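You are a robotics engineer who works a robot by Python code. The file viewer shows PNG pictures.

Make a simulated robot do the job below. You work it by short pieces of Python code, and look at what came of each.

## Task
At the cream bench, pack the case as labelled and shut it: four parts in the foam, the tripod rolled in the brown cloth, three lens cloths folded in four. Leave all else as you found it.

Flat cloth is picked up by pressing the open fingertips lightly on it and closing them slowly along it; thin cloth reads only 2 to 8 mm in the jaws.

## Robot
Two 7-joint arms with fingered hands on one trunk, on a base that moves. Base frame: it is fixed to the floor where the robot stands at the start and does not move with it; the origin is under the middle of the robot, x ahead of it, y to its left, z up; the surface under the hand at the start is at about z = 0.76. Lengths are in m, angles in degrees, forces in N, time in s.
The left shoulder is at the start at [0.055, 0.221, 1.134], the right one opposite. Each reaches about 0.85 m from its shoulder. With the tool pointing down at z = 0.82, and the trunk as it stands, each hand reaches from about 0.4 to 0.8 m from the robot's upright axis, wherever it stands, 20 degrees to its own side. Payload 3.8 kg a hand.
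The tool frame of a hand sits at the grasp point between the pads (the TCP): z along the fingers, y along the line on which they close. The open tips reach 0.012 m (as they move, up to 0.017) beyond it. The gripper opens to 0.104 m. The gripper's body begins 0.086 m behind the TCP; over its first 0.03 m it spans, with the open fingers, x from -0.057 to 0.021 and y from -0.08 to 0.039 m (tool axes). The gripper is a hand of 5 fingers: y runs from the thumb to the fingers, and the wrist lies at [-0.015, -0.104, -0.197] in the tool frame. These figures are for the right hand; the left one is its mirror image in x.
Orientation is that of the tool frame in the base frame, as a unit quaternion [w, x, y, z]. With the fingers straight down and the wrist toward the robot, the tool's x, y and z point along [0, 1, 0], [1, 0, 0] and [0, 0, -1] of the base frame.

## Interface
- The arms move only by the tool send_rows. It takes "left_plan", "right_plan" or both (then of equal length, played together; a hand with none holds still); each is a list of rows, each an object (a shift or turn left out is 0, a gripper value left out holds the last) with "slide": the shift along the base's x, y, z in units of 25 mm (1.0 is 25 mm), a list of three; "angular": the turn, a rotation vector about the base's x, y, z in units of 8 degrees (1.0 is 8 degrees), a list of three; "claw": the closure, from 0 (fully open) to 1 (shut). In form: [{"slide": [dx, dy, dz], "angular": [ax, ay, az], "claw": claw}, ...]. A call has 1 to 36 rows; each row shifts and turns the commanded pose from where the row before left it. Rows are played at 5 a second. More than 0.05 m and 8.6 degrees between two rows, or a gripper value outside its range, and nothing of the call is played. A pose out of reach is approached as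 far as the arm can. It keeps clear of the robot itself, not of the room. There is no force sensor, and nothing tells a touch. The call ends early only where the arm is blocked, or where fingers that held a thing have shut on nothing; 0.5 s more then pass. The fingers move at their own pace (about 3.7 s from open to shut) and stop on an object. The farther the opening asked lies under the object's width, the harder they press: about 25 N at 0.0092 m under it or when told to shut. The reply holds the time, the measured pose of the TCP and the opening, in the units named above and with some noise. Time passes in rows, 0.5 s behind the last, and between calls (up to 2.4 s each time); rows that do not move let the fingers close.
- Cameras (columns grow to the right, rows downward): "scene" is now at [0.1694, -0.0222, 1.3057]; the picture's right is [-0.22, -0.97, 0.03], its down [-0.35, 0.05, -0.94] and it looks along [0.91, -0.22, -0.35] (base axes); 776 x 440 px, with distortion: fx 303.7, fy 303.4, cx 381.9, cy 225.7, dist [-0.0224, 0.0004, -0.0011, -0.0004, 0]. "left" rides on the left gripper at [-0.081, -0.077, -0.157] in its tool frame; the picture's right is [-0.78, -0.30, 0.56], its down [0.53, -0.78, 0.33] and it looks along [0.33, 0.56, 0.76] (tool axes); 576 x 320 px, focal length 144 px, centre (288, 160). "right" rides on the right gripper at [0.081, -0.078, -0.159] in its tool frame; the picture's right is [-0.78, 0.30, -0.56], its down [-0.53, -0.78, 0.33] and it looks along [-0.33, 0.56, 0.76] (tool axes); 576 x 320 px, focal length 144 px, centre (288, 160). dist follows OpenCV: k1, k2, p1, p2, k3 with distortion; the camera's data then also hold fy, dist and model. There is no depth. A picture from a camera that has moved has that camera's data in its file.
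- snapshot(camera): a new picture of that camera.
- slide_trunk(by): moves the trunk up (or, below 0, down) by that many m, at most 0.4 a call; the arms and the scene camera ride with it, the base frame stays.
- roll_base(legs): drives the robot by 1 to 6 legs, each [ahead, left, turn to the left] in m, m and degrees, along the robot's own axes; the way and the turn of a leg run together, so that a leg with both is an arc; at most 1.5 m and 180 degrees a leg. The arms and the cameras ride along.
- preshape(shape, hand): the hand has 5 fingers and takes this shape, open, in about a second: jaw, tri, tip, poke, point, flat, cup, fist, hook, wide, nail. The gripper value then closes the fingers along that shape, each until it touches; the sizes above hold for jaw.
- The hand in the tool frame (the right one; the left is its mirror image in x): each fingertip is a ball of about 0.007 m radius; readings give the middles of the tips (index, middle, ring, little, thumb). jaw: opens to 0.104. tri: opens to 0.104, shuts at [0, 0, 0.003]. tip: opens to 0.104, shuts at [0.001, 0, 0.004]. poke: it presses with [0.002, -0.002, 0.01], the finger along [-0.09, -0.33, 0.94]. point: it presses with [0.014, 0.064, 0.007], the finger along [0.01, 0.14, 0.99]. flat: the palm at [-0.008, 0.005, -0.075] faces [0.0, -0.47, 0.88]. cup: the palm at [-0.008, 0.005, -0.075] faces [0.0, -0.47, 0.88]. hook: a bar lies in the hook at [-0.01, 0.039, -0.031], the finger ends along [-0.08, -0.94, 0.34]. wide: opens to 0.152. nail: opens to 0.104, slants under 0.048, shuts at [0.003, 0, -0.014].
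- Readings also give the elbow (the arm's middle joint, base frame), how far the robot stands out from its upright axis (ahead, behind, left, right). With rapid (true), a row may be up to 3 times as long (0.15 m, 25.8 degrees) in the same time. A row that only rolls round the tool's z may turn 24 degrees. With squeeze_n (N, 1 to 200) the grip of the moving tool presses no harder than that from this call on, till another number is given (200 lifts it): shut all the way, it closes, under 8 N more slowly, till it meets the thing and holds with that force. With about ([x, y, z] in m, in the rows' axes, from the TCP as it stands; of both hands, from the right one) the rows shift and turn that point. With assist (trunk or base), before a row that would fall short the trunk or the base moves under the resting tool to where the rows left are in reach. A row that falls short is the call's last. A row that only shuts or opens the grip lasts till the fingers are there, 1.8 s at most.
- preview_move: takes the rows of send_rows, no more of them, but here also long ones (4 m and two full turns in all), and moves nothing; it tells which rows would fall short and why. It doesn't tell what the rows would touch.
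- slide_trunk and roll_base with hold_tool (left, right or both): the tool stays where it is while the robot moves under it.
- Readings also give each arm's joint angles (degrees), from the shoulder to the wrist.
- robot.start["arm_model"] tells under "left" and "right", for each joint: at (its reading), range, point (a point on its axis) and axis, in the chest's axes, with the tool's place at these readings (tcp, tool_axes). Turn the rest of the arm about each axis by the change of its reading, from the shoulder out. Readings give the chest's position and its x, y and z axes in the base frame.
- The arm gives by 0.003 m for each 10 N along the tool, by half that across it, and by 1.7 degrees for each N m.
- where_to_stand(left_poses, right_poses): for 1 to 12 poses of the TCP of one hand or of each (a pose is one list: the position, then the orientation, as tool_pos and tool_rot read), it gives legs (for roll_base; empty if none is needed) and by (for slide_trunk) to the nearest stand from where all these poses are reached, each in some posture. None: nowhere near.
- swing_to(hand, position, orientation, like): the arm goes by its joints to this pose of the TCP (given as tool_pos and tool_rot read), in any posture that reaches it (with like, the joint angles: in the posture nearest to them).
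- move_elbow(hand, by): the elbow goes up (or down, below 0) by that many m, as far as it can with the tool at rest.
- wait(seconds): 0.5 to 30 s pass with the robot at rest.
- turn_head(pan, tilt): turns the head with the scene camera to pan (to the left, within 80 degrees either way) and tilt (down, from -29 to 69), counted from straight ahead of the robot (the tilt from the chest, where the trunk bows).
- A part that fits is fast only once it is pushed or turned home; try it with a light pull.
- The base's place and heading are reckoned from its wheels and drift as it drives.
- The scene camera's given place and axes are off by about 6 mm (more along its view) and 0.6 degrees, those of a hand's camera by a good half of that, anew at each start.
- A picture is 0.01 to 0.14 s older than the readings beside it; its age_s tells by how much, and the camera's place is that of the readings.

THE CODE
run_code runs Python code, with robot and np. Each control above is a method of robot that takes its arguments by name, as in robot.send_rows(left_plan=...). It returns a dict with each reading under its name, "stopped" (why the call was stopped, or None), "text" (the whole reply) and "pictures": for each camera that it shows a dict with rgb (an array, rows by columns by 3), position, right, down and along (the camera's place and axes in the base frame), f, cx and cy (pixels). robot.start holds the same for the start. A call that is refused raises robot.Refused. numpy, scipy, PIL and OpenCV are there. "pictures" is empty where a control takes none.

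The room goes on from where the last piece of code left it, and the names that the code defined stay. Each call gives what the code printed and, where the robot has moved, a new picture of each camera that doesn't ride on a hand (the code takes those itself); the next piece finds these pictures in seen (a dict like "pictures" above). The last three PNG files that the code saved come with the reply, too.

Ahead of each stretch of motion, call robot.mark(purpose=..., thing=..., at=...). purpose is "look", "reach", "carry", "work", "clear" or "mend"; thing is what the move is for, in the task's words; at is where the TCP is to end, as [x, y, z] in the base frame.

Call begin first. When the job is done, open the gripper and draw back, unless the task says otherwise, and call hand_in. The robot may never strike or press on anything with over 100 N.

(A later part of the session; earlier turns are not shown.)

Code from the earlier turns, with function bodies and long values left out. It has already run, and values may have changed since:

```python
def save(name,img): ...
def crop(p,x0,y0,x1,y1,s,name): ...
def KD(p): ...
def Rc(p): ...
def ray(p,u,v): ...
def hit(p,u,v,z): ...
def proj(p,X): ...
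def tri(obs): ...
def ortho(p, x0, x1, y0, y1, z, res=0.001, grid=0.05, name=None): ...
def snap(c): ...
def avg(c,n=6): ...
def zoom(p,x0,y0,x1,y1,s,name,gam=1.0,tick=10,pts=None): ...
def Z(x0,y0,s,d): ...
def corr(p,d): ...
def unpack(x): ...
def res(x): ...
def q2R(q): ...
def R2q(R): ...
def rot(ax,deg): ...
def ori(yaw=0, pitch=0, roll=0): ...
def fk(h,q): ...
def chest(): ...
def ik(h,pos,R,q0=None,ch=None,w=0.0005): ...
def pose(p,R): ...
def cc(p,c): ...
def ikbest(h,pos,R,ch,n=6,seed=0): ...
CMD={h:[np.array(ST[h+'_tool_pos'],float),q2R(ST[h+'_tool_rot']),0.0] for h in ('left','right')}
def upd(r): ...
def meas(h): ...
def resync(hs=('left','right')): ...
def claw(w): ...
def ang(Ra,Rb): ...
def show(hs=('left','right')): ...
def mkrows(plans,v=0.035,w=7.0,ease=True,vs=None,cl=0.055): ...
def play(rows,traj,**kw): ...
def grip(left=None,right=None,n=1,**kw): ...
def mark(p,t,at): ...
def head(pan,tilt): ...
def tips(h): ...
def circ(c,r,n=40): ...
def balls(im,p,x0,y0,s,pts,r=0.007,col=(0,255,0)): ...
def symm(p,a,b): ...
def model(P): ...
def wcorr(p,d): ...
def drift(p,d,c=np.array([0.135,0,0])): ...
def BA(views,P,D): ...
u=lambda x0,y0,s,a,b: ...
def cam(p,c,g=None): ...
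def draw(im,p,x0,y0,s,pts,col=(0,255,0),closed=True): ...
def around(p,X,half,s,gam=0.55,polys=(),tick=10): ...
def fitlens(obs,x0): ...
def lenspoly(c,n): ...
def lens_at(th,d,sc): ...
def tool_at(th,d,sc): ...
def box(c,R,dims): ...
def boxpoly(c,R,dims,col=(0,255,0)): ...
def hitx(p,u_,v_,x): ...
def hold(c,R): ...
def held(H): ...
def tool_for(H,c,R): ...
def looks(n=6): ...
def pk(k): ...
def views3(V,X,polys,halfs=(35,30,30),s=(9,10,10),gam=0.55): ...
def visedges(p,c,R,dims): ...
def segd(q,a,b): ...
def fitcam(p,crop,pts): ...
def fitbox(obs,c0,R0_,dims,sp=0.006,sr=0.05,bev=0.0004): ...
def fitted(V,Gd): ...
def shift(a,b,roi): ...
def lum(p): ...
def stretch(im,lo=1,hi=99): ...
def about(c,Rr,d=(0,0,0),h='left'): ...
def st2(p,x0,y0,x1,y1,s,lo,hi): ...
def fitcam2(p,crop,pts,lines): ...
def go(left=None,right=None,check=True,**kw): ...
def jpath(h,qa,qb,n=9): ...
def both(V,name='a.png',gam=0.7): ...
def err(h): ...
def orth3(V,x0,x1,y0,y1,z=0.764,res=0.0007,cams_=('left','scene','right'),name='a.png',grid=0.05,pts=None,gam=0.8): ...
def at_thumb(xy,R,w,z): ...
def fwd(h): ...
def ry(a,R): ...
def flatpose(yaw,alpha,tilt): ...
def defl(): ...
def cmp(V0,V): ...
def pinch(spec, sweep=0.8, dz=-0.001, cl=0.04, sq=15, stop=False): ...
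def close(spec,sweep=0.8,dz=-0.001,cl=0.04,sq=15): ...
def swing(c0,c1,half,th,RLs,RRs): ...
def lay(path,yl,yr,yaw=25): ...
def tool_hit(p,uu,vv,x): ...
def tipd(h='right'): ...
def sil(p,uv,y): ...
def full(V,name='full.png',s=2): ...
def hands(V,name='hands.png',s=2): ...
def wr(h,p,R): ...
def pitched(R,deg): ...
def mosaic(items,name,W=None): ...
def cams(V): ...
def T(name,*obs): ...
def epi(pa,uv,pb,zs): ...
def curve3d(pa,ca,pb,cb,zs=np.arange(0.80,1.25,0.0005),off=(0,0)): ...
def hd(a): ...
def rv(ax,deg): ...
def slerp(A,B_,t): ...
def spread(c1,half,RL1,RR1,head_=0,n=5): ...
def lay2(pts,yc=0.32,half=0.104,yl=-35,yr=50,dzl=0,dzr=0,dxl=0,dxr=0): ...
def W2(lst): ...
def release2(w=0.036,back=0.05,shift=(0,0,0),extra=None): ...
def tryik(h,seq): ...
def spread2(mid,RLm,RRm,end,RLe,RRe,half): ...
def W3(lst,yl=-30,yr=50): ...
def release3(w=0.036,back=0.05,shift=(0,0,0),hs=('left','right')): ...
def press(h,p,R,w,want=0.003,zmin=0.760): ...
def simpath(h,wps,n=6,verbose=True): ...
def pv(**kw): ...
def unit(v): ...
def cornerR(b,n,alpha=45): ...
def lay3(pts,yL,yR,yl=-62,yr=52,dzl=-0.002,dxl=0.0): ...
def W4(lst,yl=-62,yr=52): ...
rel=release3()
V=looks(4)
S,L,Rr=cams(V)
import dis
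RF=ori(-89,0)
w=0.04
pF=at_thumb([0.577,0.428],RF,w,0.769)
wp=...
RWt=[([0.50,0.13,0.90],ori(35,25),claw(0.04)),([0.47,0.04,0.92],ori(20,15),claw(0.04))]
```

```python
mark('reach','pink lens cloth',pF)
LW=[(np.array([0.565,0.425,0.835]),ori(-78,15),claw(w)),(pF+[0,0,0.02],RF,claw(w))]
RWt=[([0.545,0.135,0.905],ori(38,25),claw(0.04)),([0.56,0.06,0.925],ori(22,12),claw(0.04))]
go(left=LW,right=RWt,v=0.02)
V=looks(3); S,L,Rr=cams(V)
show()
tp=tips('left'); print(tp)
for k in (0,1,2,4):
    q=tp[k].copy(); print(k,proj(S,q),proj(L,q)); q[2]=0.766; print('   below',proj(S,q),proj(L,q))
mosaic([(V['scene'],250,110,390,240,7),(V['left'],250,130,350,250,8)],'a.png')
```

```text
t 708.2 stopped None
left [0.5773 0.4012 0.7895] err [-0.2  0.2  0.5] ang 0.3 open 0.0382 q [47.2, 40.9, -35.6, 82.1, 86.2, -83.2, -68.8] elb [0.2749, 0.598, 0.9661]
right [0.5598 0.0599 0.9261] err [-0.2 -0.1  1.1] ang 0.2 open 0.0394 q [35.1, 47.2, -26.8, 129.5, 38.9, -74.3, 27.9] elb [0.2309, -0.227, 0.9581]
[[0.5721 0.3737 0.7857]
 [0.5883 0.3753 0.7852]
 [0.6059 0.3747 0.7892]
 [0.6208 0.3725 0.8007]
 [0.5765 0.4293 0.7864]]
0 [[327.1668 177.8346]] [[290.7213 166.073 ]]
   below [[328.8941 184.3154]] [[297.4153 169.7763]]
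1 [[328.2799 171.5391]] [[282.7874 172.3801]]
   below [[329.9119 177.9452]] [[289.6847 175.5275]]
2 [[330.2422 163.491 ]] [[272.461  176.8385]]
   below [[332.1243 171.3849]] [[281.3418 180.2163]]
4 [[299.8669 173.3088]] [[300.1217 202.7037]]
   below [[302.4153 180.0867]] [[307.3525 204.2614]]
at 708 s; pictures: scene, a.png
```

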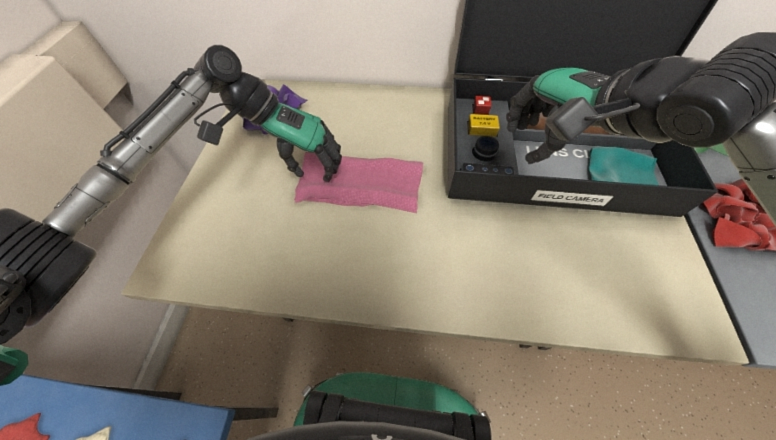

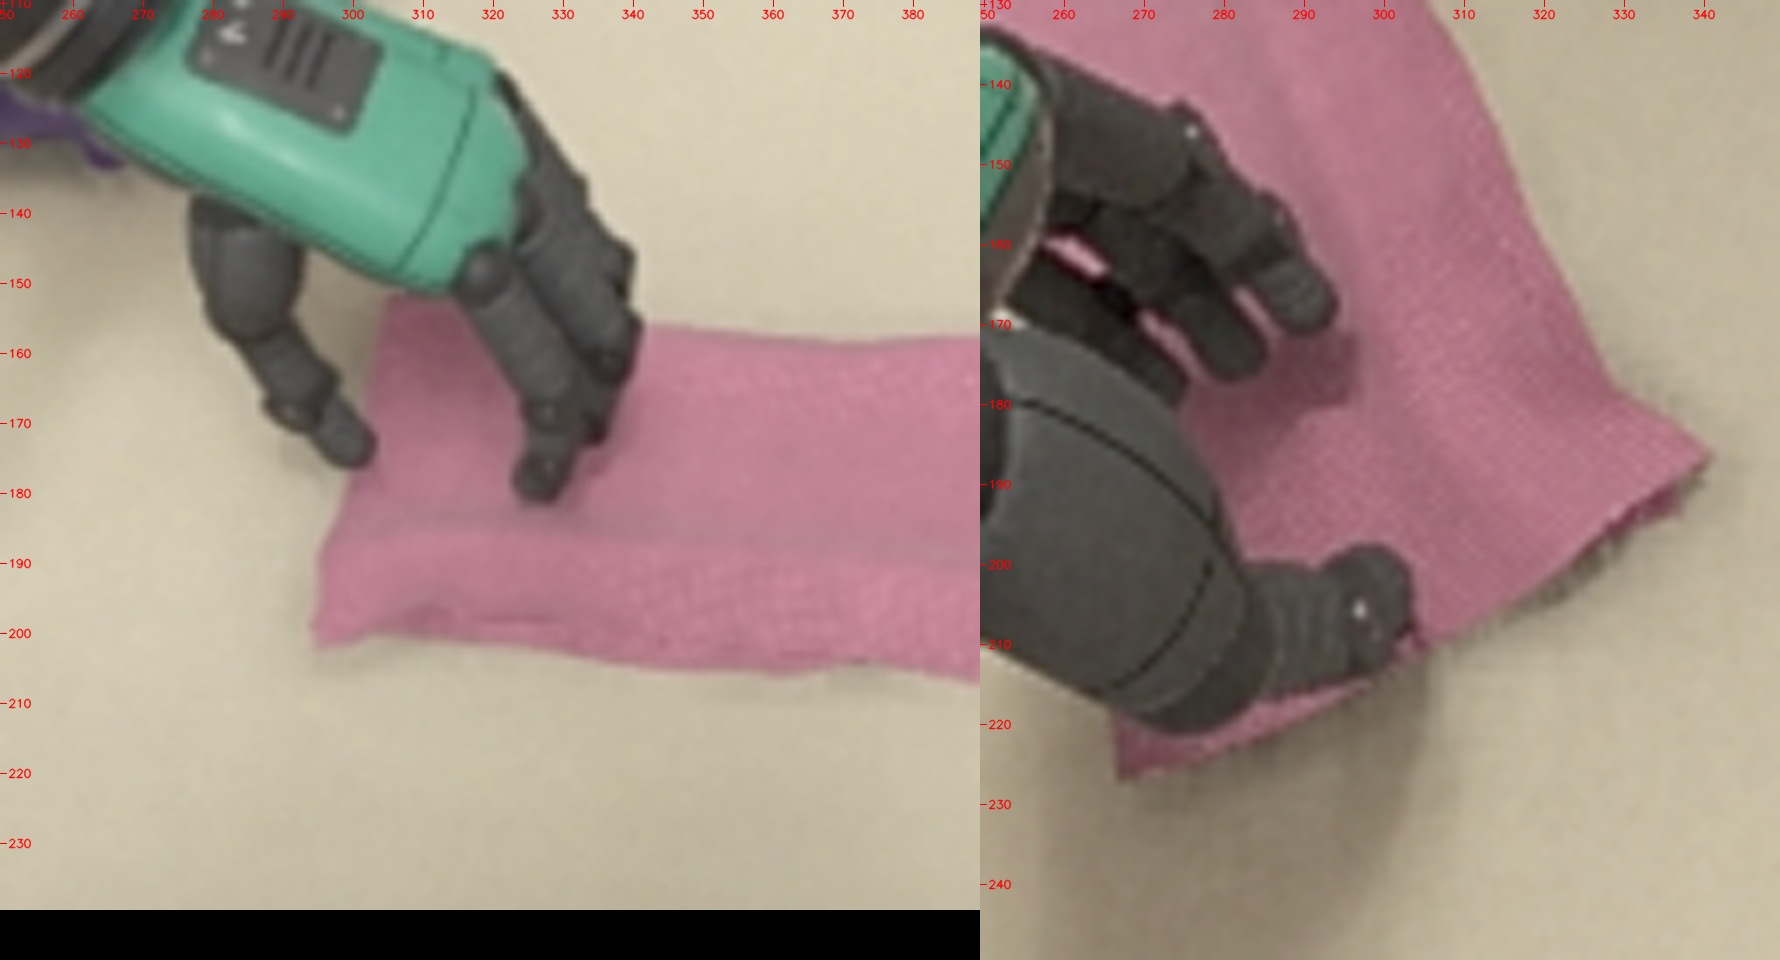

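```python
RF=ori(-89,1)
p_=press('left',pF+[0,-0.001,0.001],RF,w)
print(p_)
mark('work','pink lens cloth',CMD['left'][0])
close({'left':(CMD['left'][0].copy(),RF,w)},sweep=0.0,dz=0)
V=looks(3); S,L,Rr=cams(V)
mosaic([(V['scene'],250,110,390,240,7),(V['left'],250,130,350,250,8)],'a.png')
```

```text
z 0.77 err 4.7
[0.5775 0.4    0.77  ]
t 712.6 stopped None
left [0.5776 0.4003 0.7746] err [0.1 0.3 4.6] ang 0.3 open 0.0055 q [45.8, 40.1, -35.5, 80.4, 86.4, -81.5, -71.2] elb [0.273, 0.5951, 0.9599]
at 713 s; pictures: scene, a.png
```

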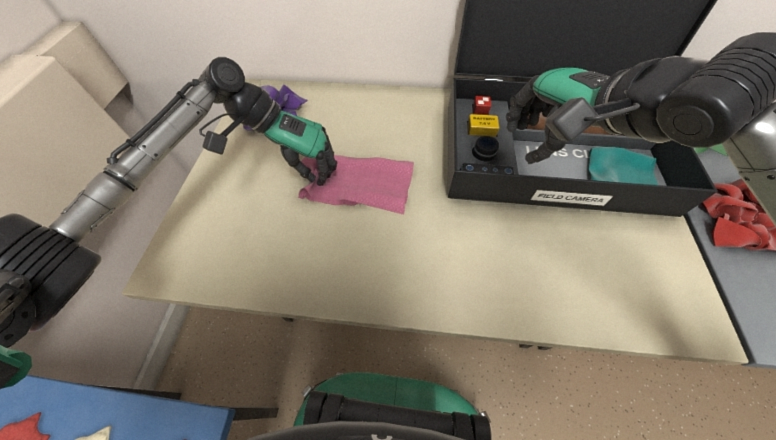

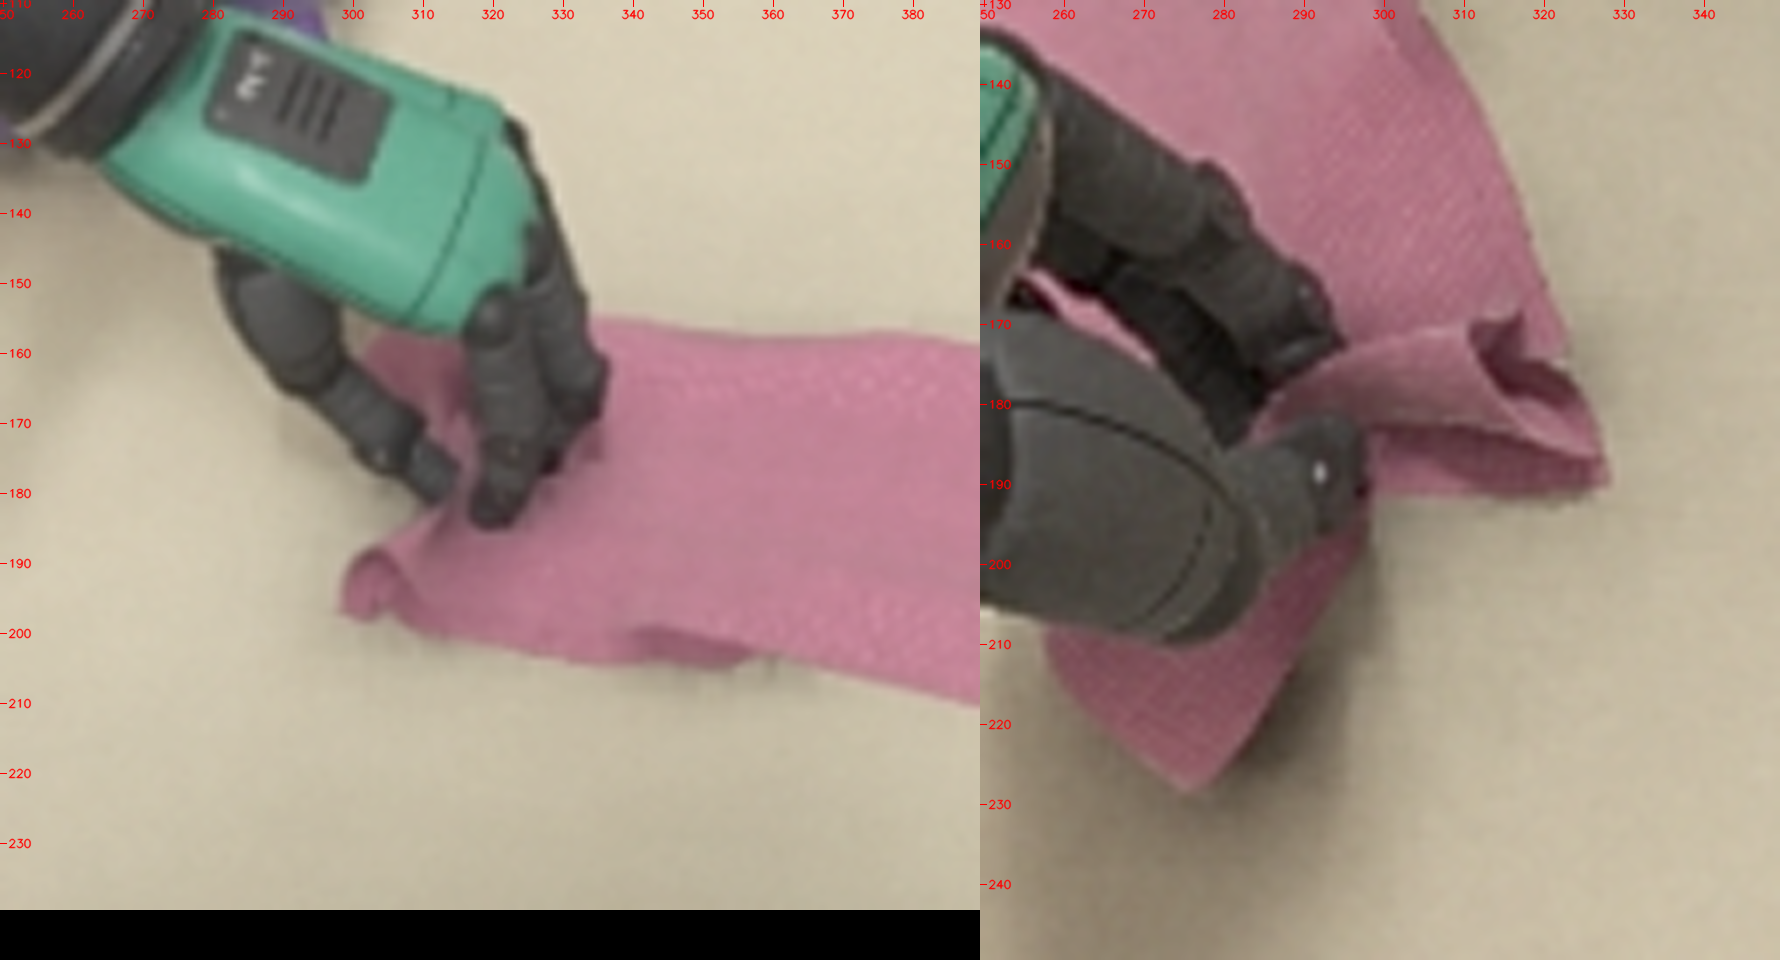

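```python
mark('work','pink lens cloth',[0.577,0.385,0.815])
go(left=[([0.5775,0.399,0.785],RF,1),([0.577,0.385,0.815],ori(-89,0),1)],v=0.008)
V=looks(3); S,L,Rr=cams(V)
show()
mosaic([(V['scene'],270,120,430,230,6),(V['left'],240,110,370,250,7)],'a.png'); mosaic([(V['right'],60,100,260,260,6)],'b.png')
```

```text
t 714.6 stopped None
left [0.5769 0.3855 0.8155] err [-0.1  0.5  0.5] ang 0.3 open 0.0031 q [49.0, 40.3, -35.5, 85.3, 85.6, -85.0, -64.3] elb [0.2819, 0.5961, 0.97]
right [0.56   0.0602 0.9262] err [-0.   0.2  1.2] ang 0.2 open 0.0394 q [35.2, 47.2, -26.8, 129.5, 38.9, -74.3, 27.9] elb [0.2309, -0.227, 0.9581]
at 715 s; pictures: scene, a.png, b.png
```

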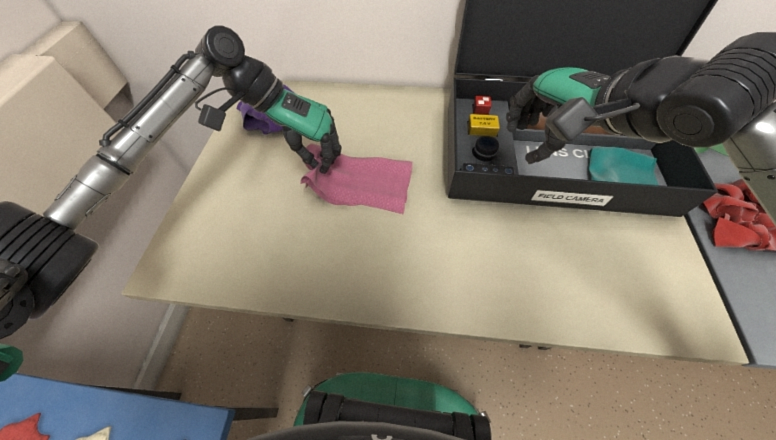

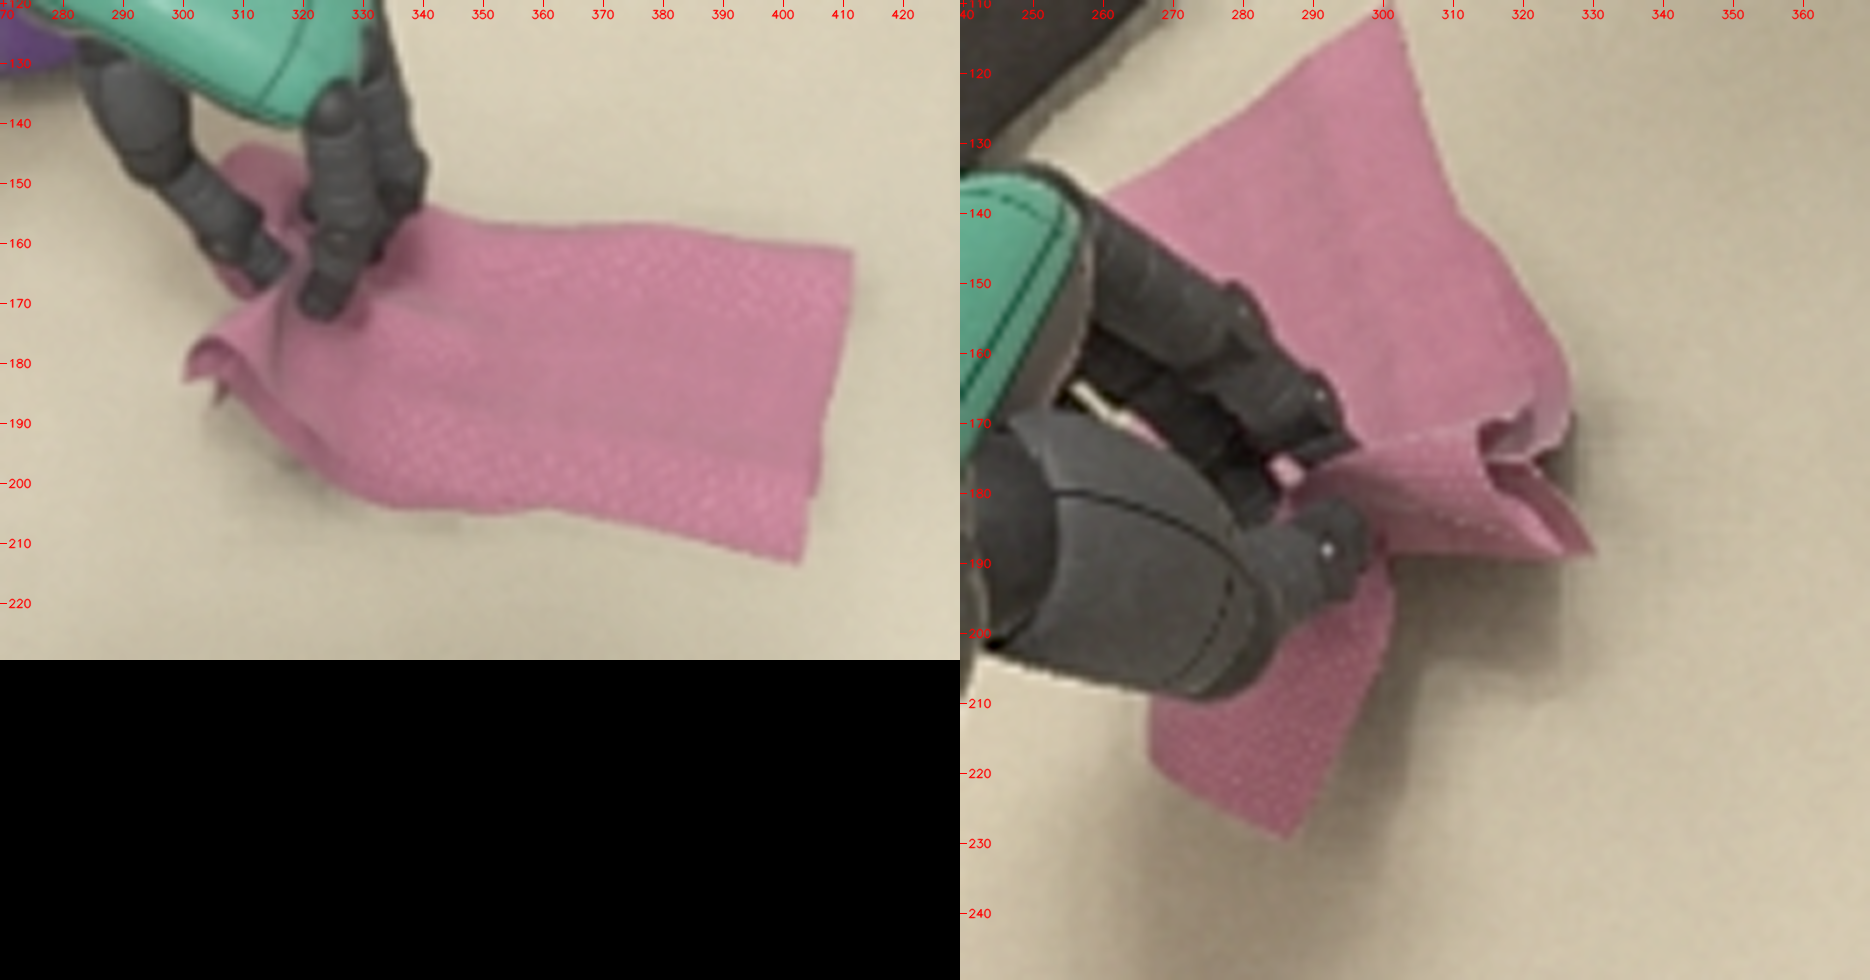

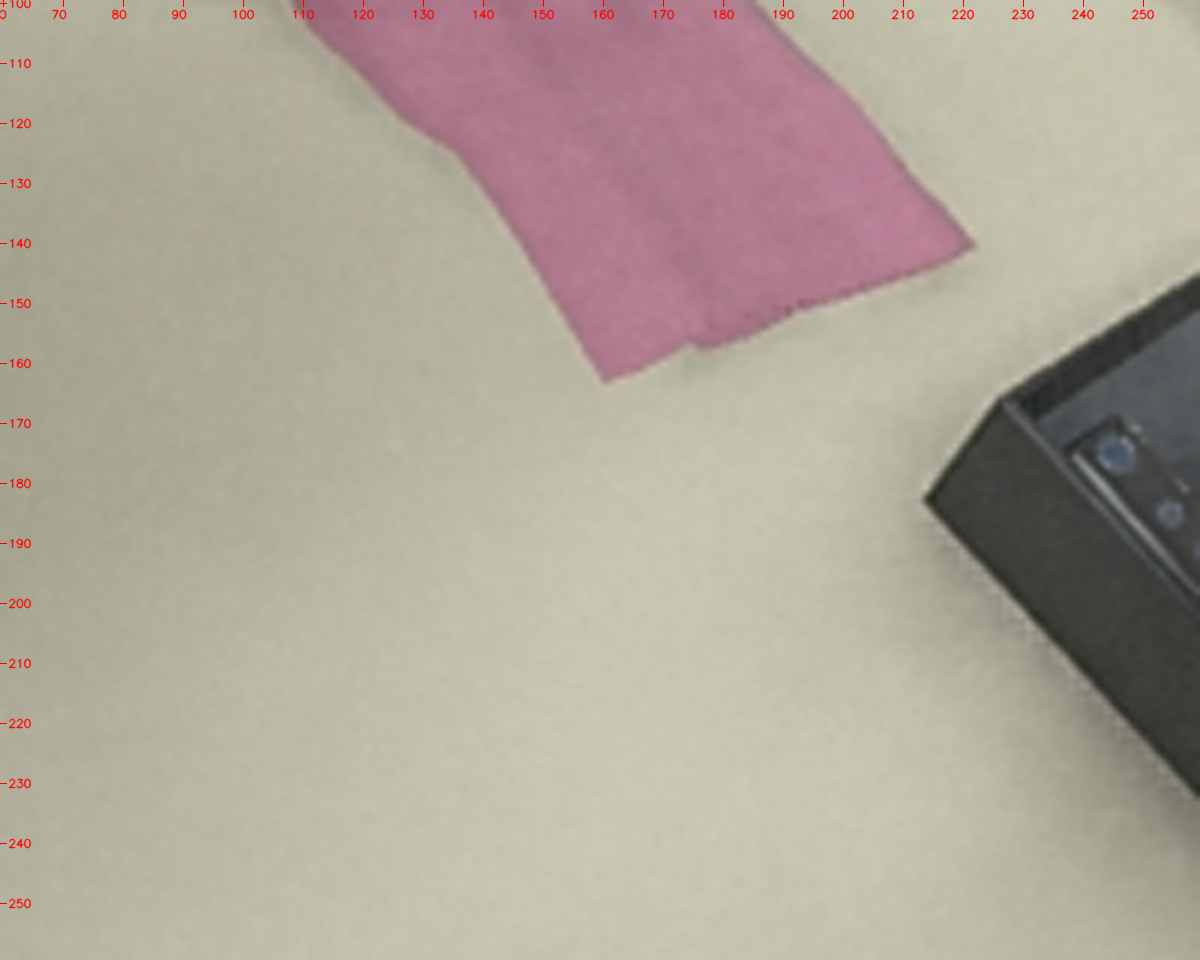

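```python
nr=T('nr',(S,402.5,214),(Rr,160,163)); fr=T('fr',(S,411.5,162),(Rr,222,140))
T('cornerTop',(S,300,183.5),(L,326,189)); T('cornerLow',(S,305,187.5),(L,330,189))
mark('work','pink lens cloth',[0.575,0.305,0.825])
go(left=[([0.577,0.36,0.842],ori(-89,-5),1),([0.576,0.33,0.842],ori(-89,-14),1),([0.575,0.30,0.826],ori(-89,-24),1)],v=0.01)
V=looks(3); S,L,Rr=cams(V)
show()
mosaic([(V['scene'],290,110,450,230,6),(V['left'],240,110,370,250,7)],'a.png'); mosaic([(V['right'],60,20,260,180,6)],'b.png')
```

```text
nr [0.5196 0.2222 0.7659] [[-0.0, -0.0], [-0.0, 0.0]]
fr [0.6483 0.2166 0.7689] [[-0.1, -0.3], [-0.2, 0.2]]
cornerTop [0.5379 0.412  0.8068] [[0.5, -0.6], [1.2, 0.2]]
cornerLow [0.5389 0.4081 0.7916] [[-0.3, 0.4], [-0.7, -0.1]]
t 717.4 stopped None
left [0.5745 0.3002 0.8264] err [-0.5  0.2  0.4] ang 0.2 open 0.0027 q [63.3, 26.3, -54.0, 86.2, 65.4, -93.8, -42.3] elb [0.3449, 0.5289, 0.989]
right [0.56   0.0603 0.9261] err [-0.   0.3  1.1] ang 0.2 open 0.0394 q [35.1, 47.2, -26.8, 129.5, 38.9, -74.3, 27.9] elb [0.2309, -0.227, 0.9581]
at 717 s; pictures: scene, a.png, b.png
```

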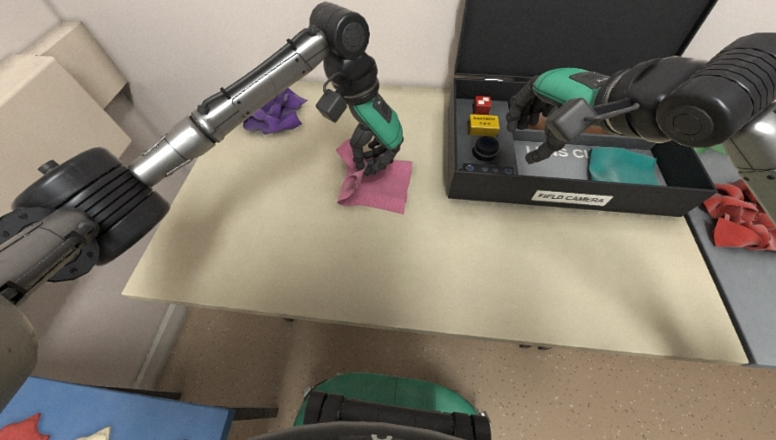

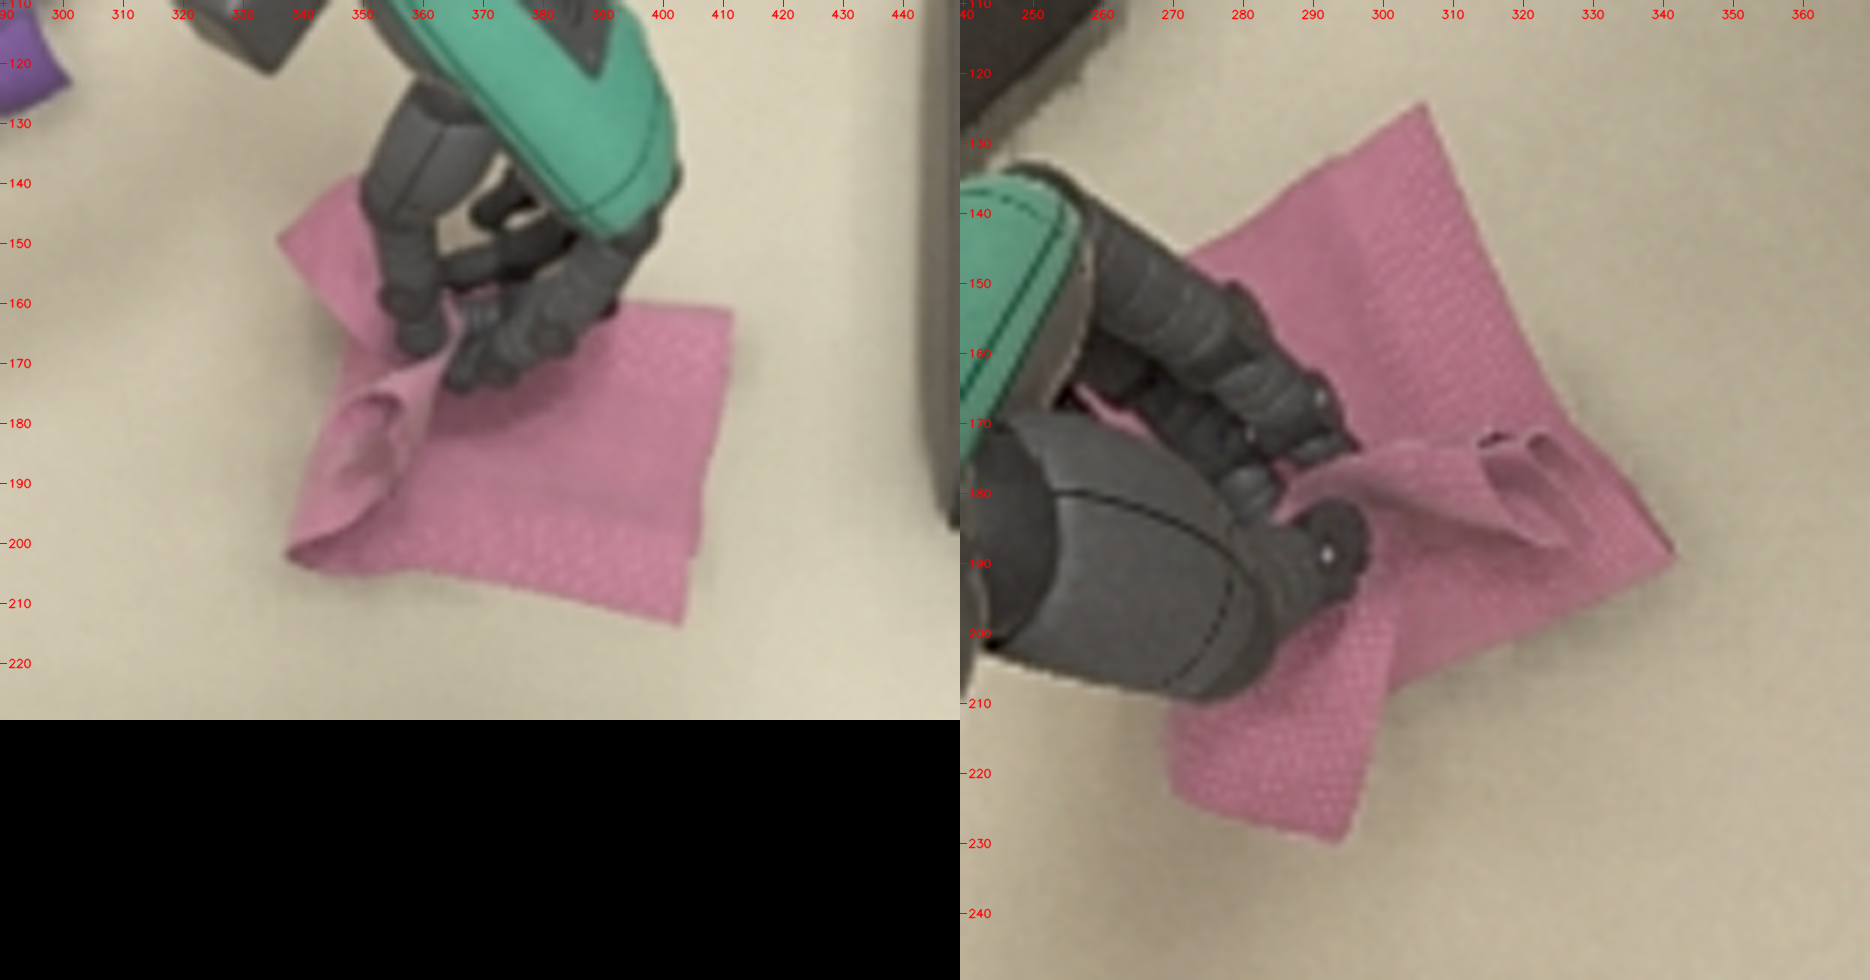

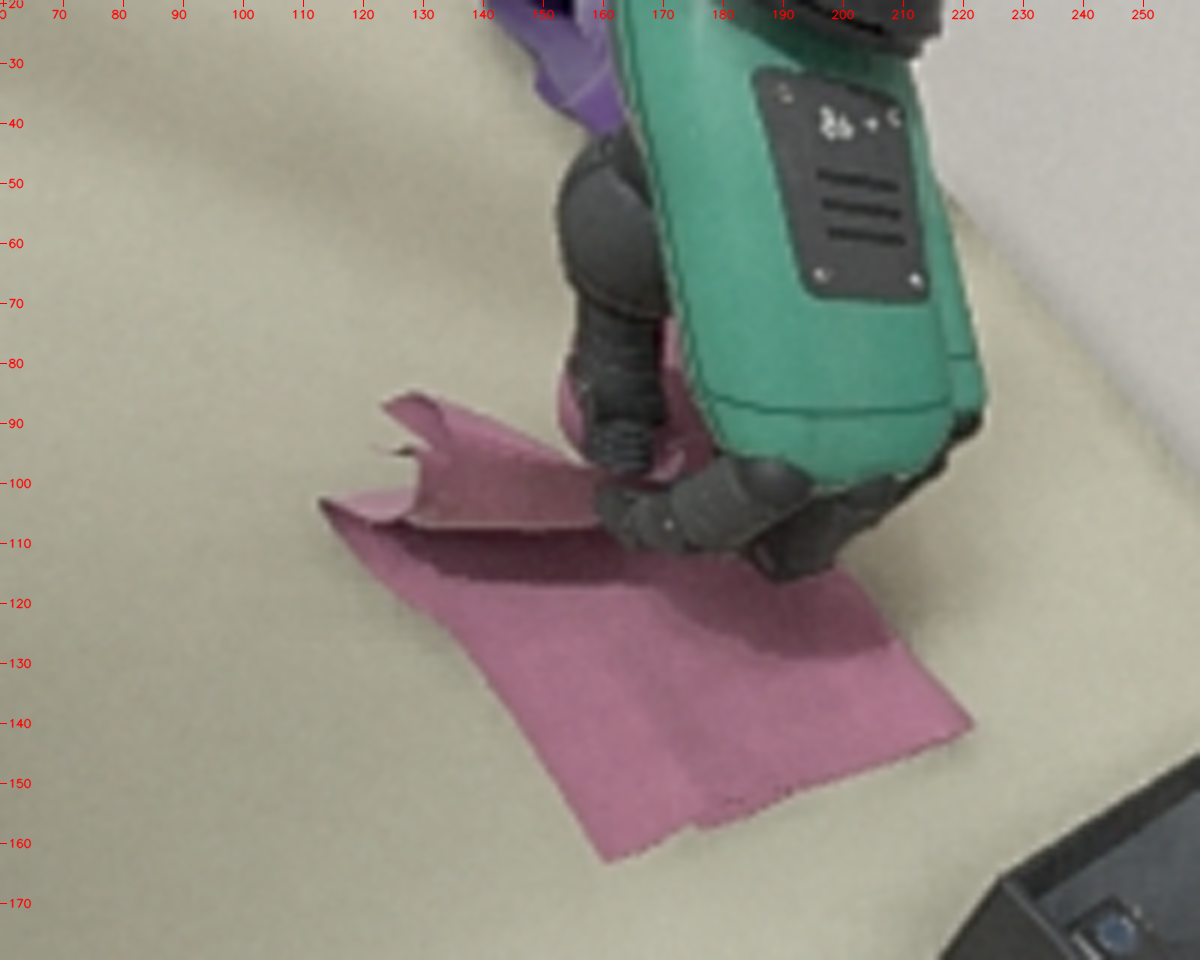

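```python
mark('work','pink lens cloth',[0.574,0.271,0.797])
go(left=[([0.5745,0.283,0.811],ori(-89,-28),1),([0.574,0.271,0.797],ori(-89,-30),1)],v=0.008)
V=looks(2); S,L,Rr=cams(V)
show(['left'])
mosaic([(V['scene'],310,120,440,230,7),(V['right'],90,50,240,180,6)],'a.png')
print(hit(S,343,203,0.77))
```

```text
t 719.2 stopped None
left [0.5734 0.2717 0.7965] err [-0.6  0.7 -0.5] ang 0.2 open 0.0027 q [64.4, 19.5, -59.6, 80.3, 59.4, -93.7, -39.7] elb [0.3551, 0.4939, 0.9849]
[0.5283 0.3358 0.77  ]
at 719 s; pictures: scene, a.png
```

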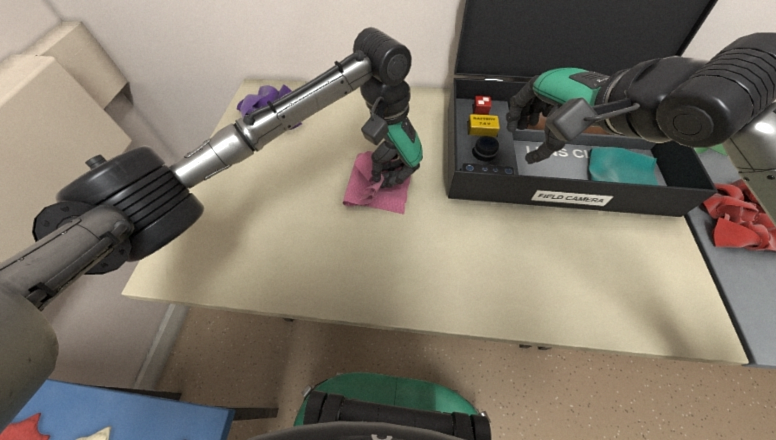

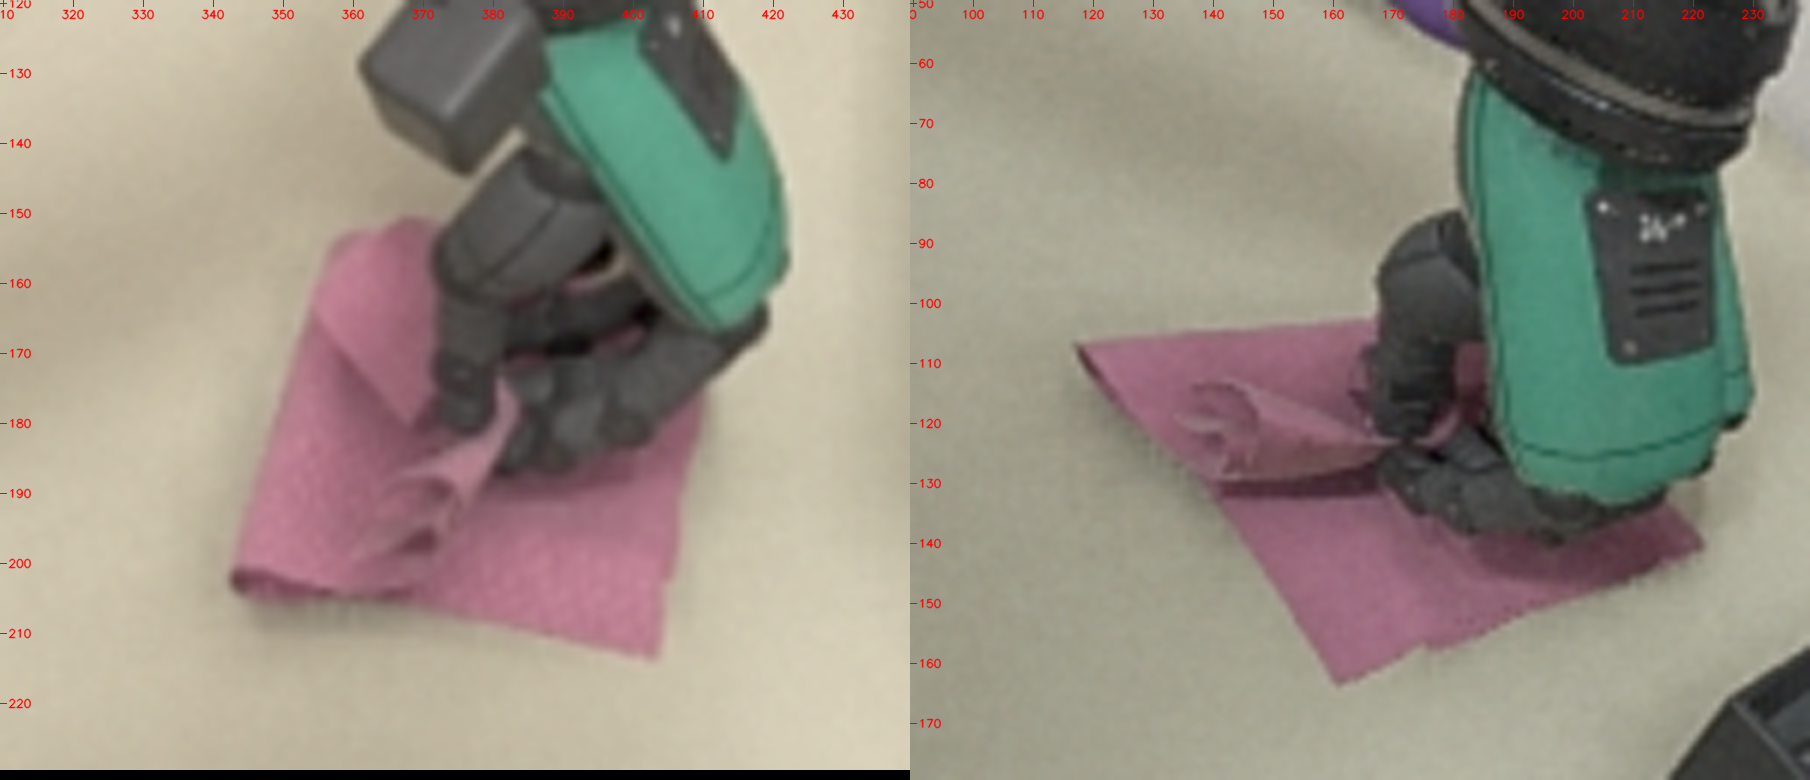

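```python
mark('clear','pink lens cloth',[0.574,0.245,0.85])
go(left=[([0.574,0.272,0.801],ori(-89,-28),claw(0.026)),([0.574,0.262,0.803],ori(-89,-24),claw(0.034)),([0.574,0.243,0.808],ori(-89,-18),claw(0.034)),([0.574,0.245,0.85],ori(-89,-10),claw(0.034))],v=0.008,cl=0.06)
V=looks(2); S,L,Rr=cams(V)
show(['left'])
mosaic([(V['scene'],310,120,440,230,7),(V['right'],90,50,240,180,6)],'a.png'); mosaic([(V['left'],240,110,380,260,6)],'b.png')
```

```text
t 722.5 stopped None
left [0.5732 0.2457 0.8502] err [-0.8  0.7  0.2] ang 0.3 open 0.0347 q [60.5, 23.7, -47.9, 87.5, 70.7, -88.4, -42.4] elb [0.3422, 0.518, 0.977]
at 723 s; pictures: scene, a.png, b.png
```

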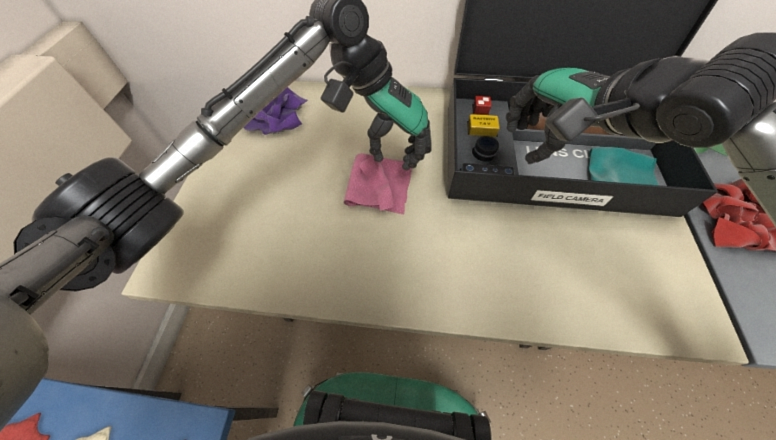

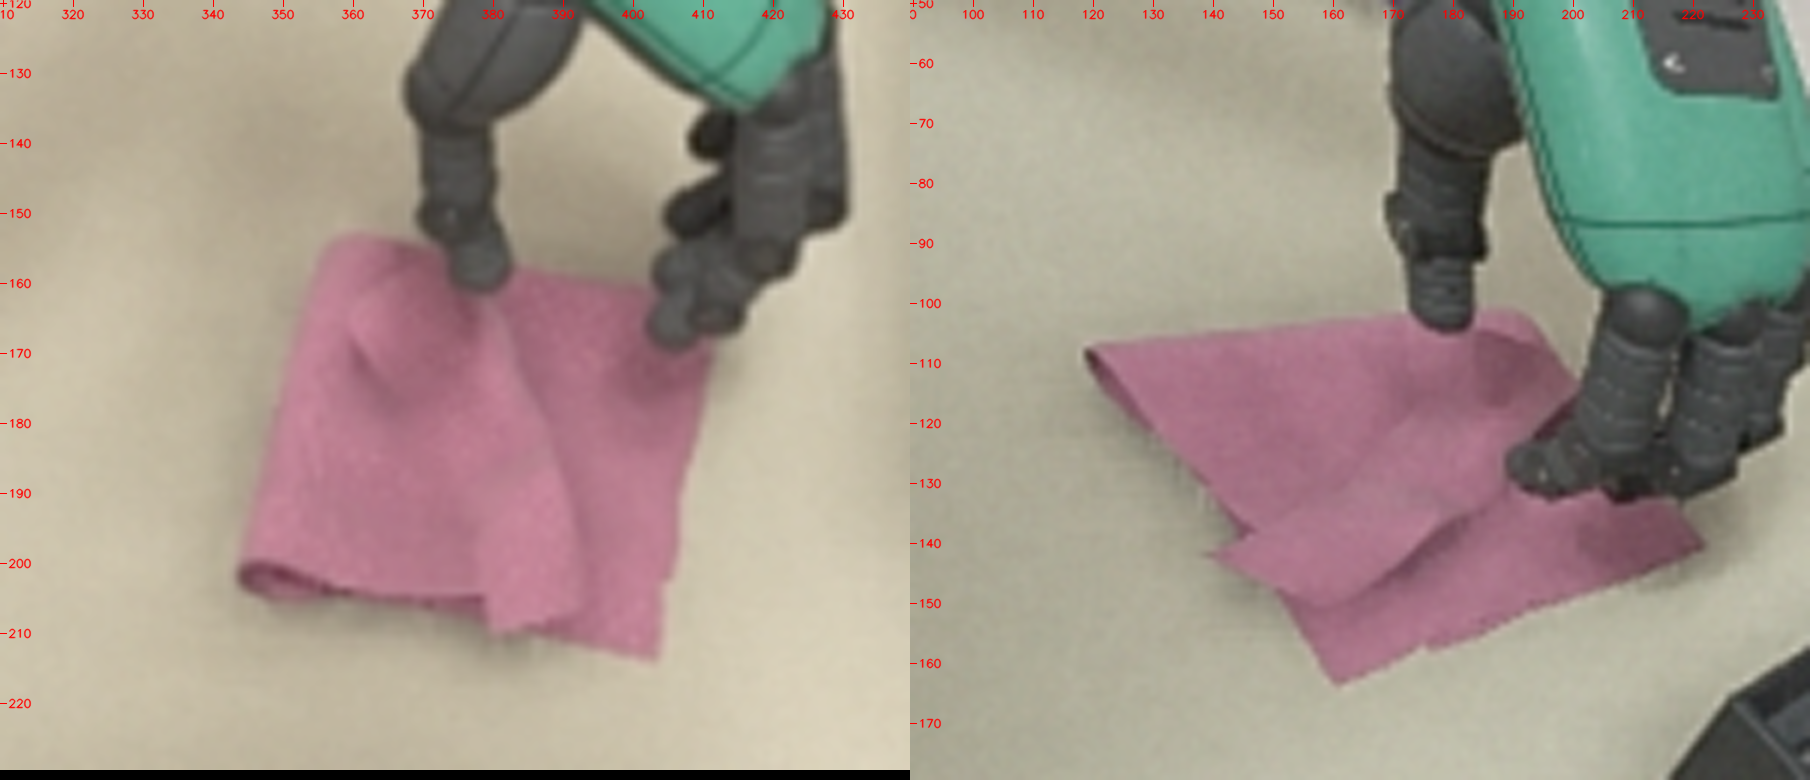

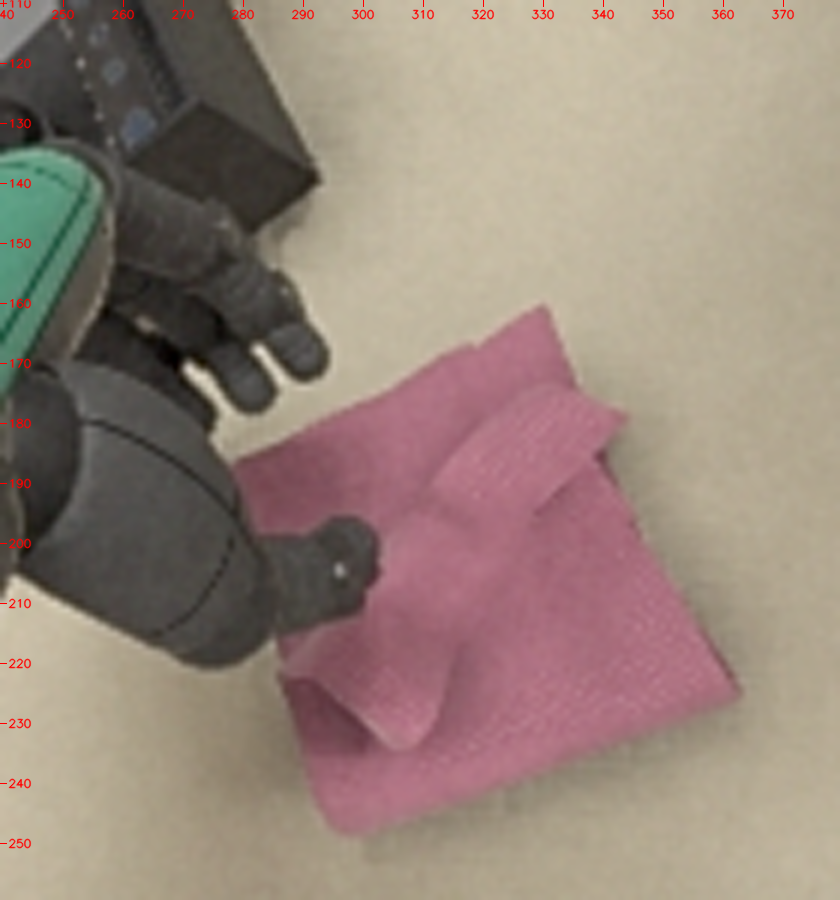

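```python
V=looks(5); S,L,Rr=cams(V)
mosaic([(V['scene'],335,145,420,220,11),(V['left'],275,155,370,255,10)],'a.png'); mosaic([(V['right'],110,90,230,170,12)],'b.png')
T('farc',(S,359.3,166),(L,307,234))
T('nearc',(S,379.3,210.5),(L,344.3,178.5),(Rr,138.5,141.7))
T('ridge near',(S,392,207),(L,333,173),(Rr,158,151))
T('ridge far',(S,376,158),(L,287,221))
```

```text
farc [0.6166 0.3171 0.779 ] [[1.0, -0.3], [1.0, 1.0]]
nearc [0.5148 0.2634 0.7793] [[0.6, -0.6], [2.0, 0.3], [1.4, 0.2]]
ridge near [0.5296 0.243  0.7698] [[-0.0, 0.3], [0.1, -0.2], [0.5, -0.3]]
ridge far [0.6414 0.2857 0.782 ] [[1.5, -1.1], [1.8, 1.0]]
at 723 s; pictures: a.png, b.png
```

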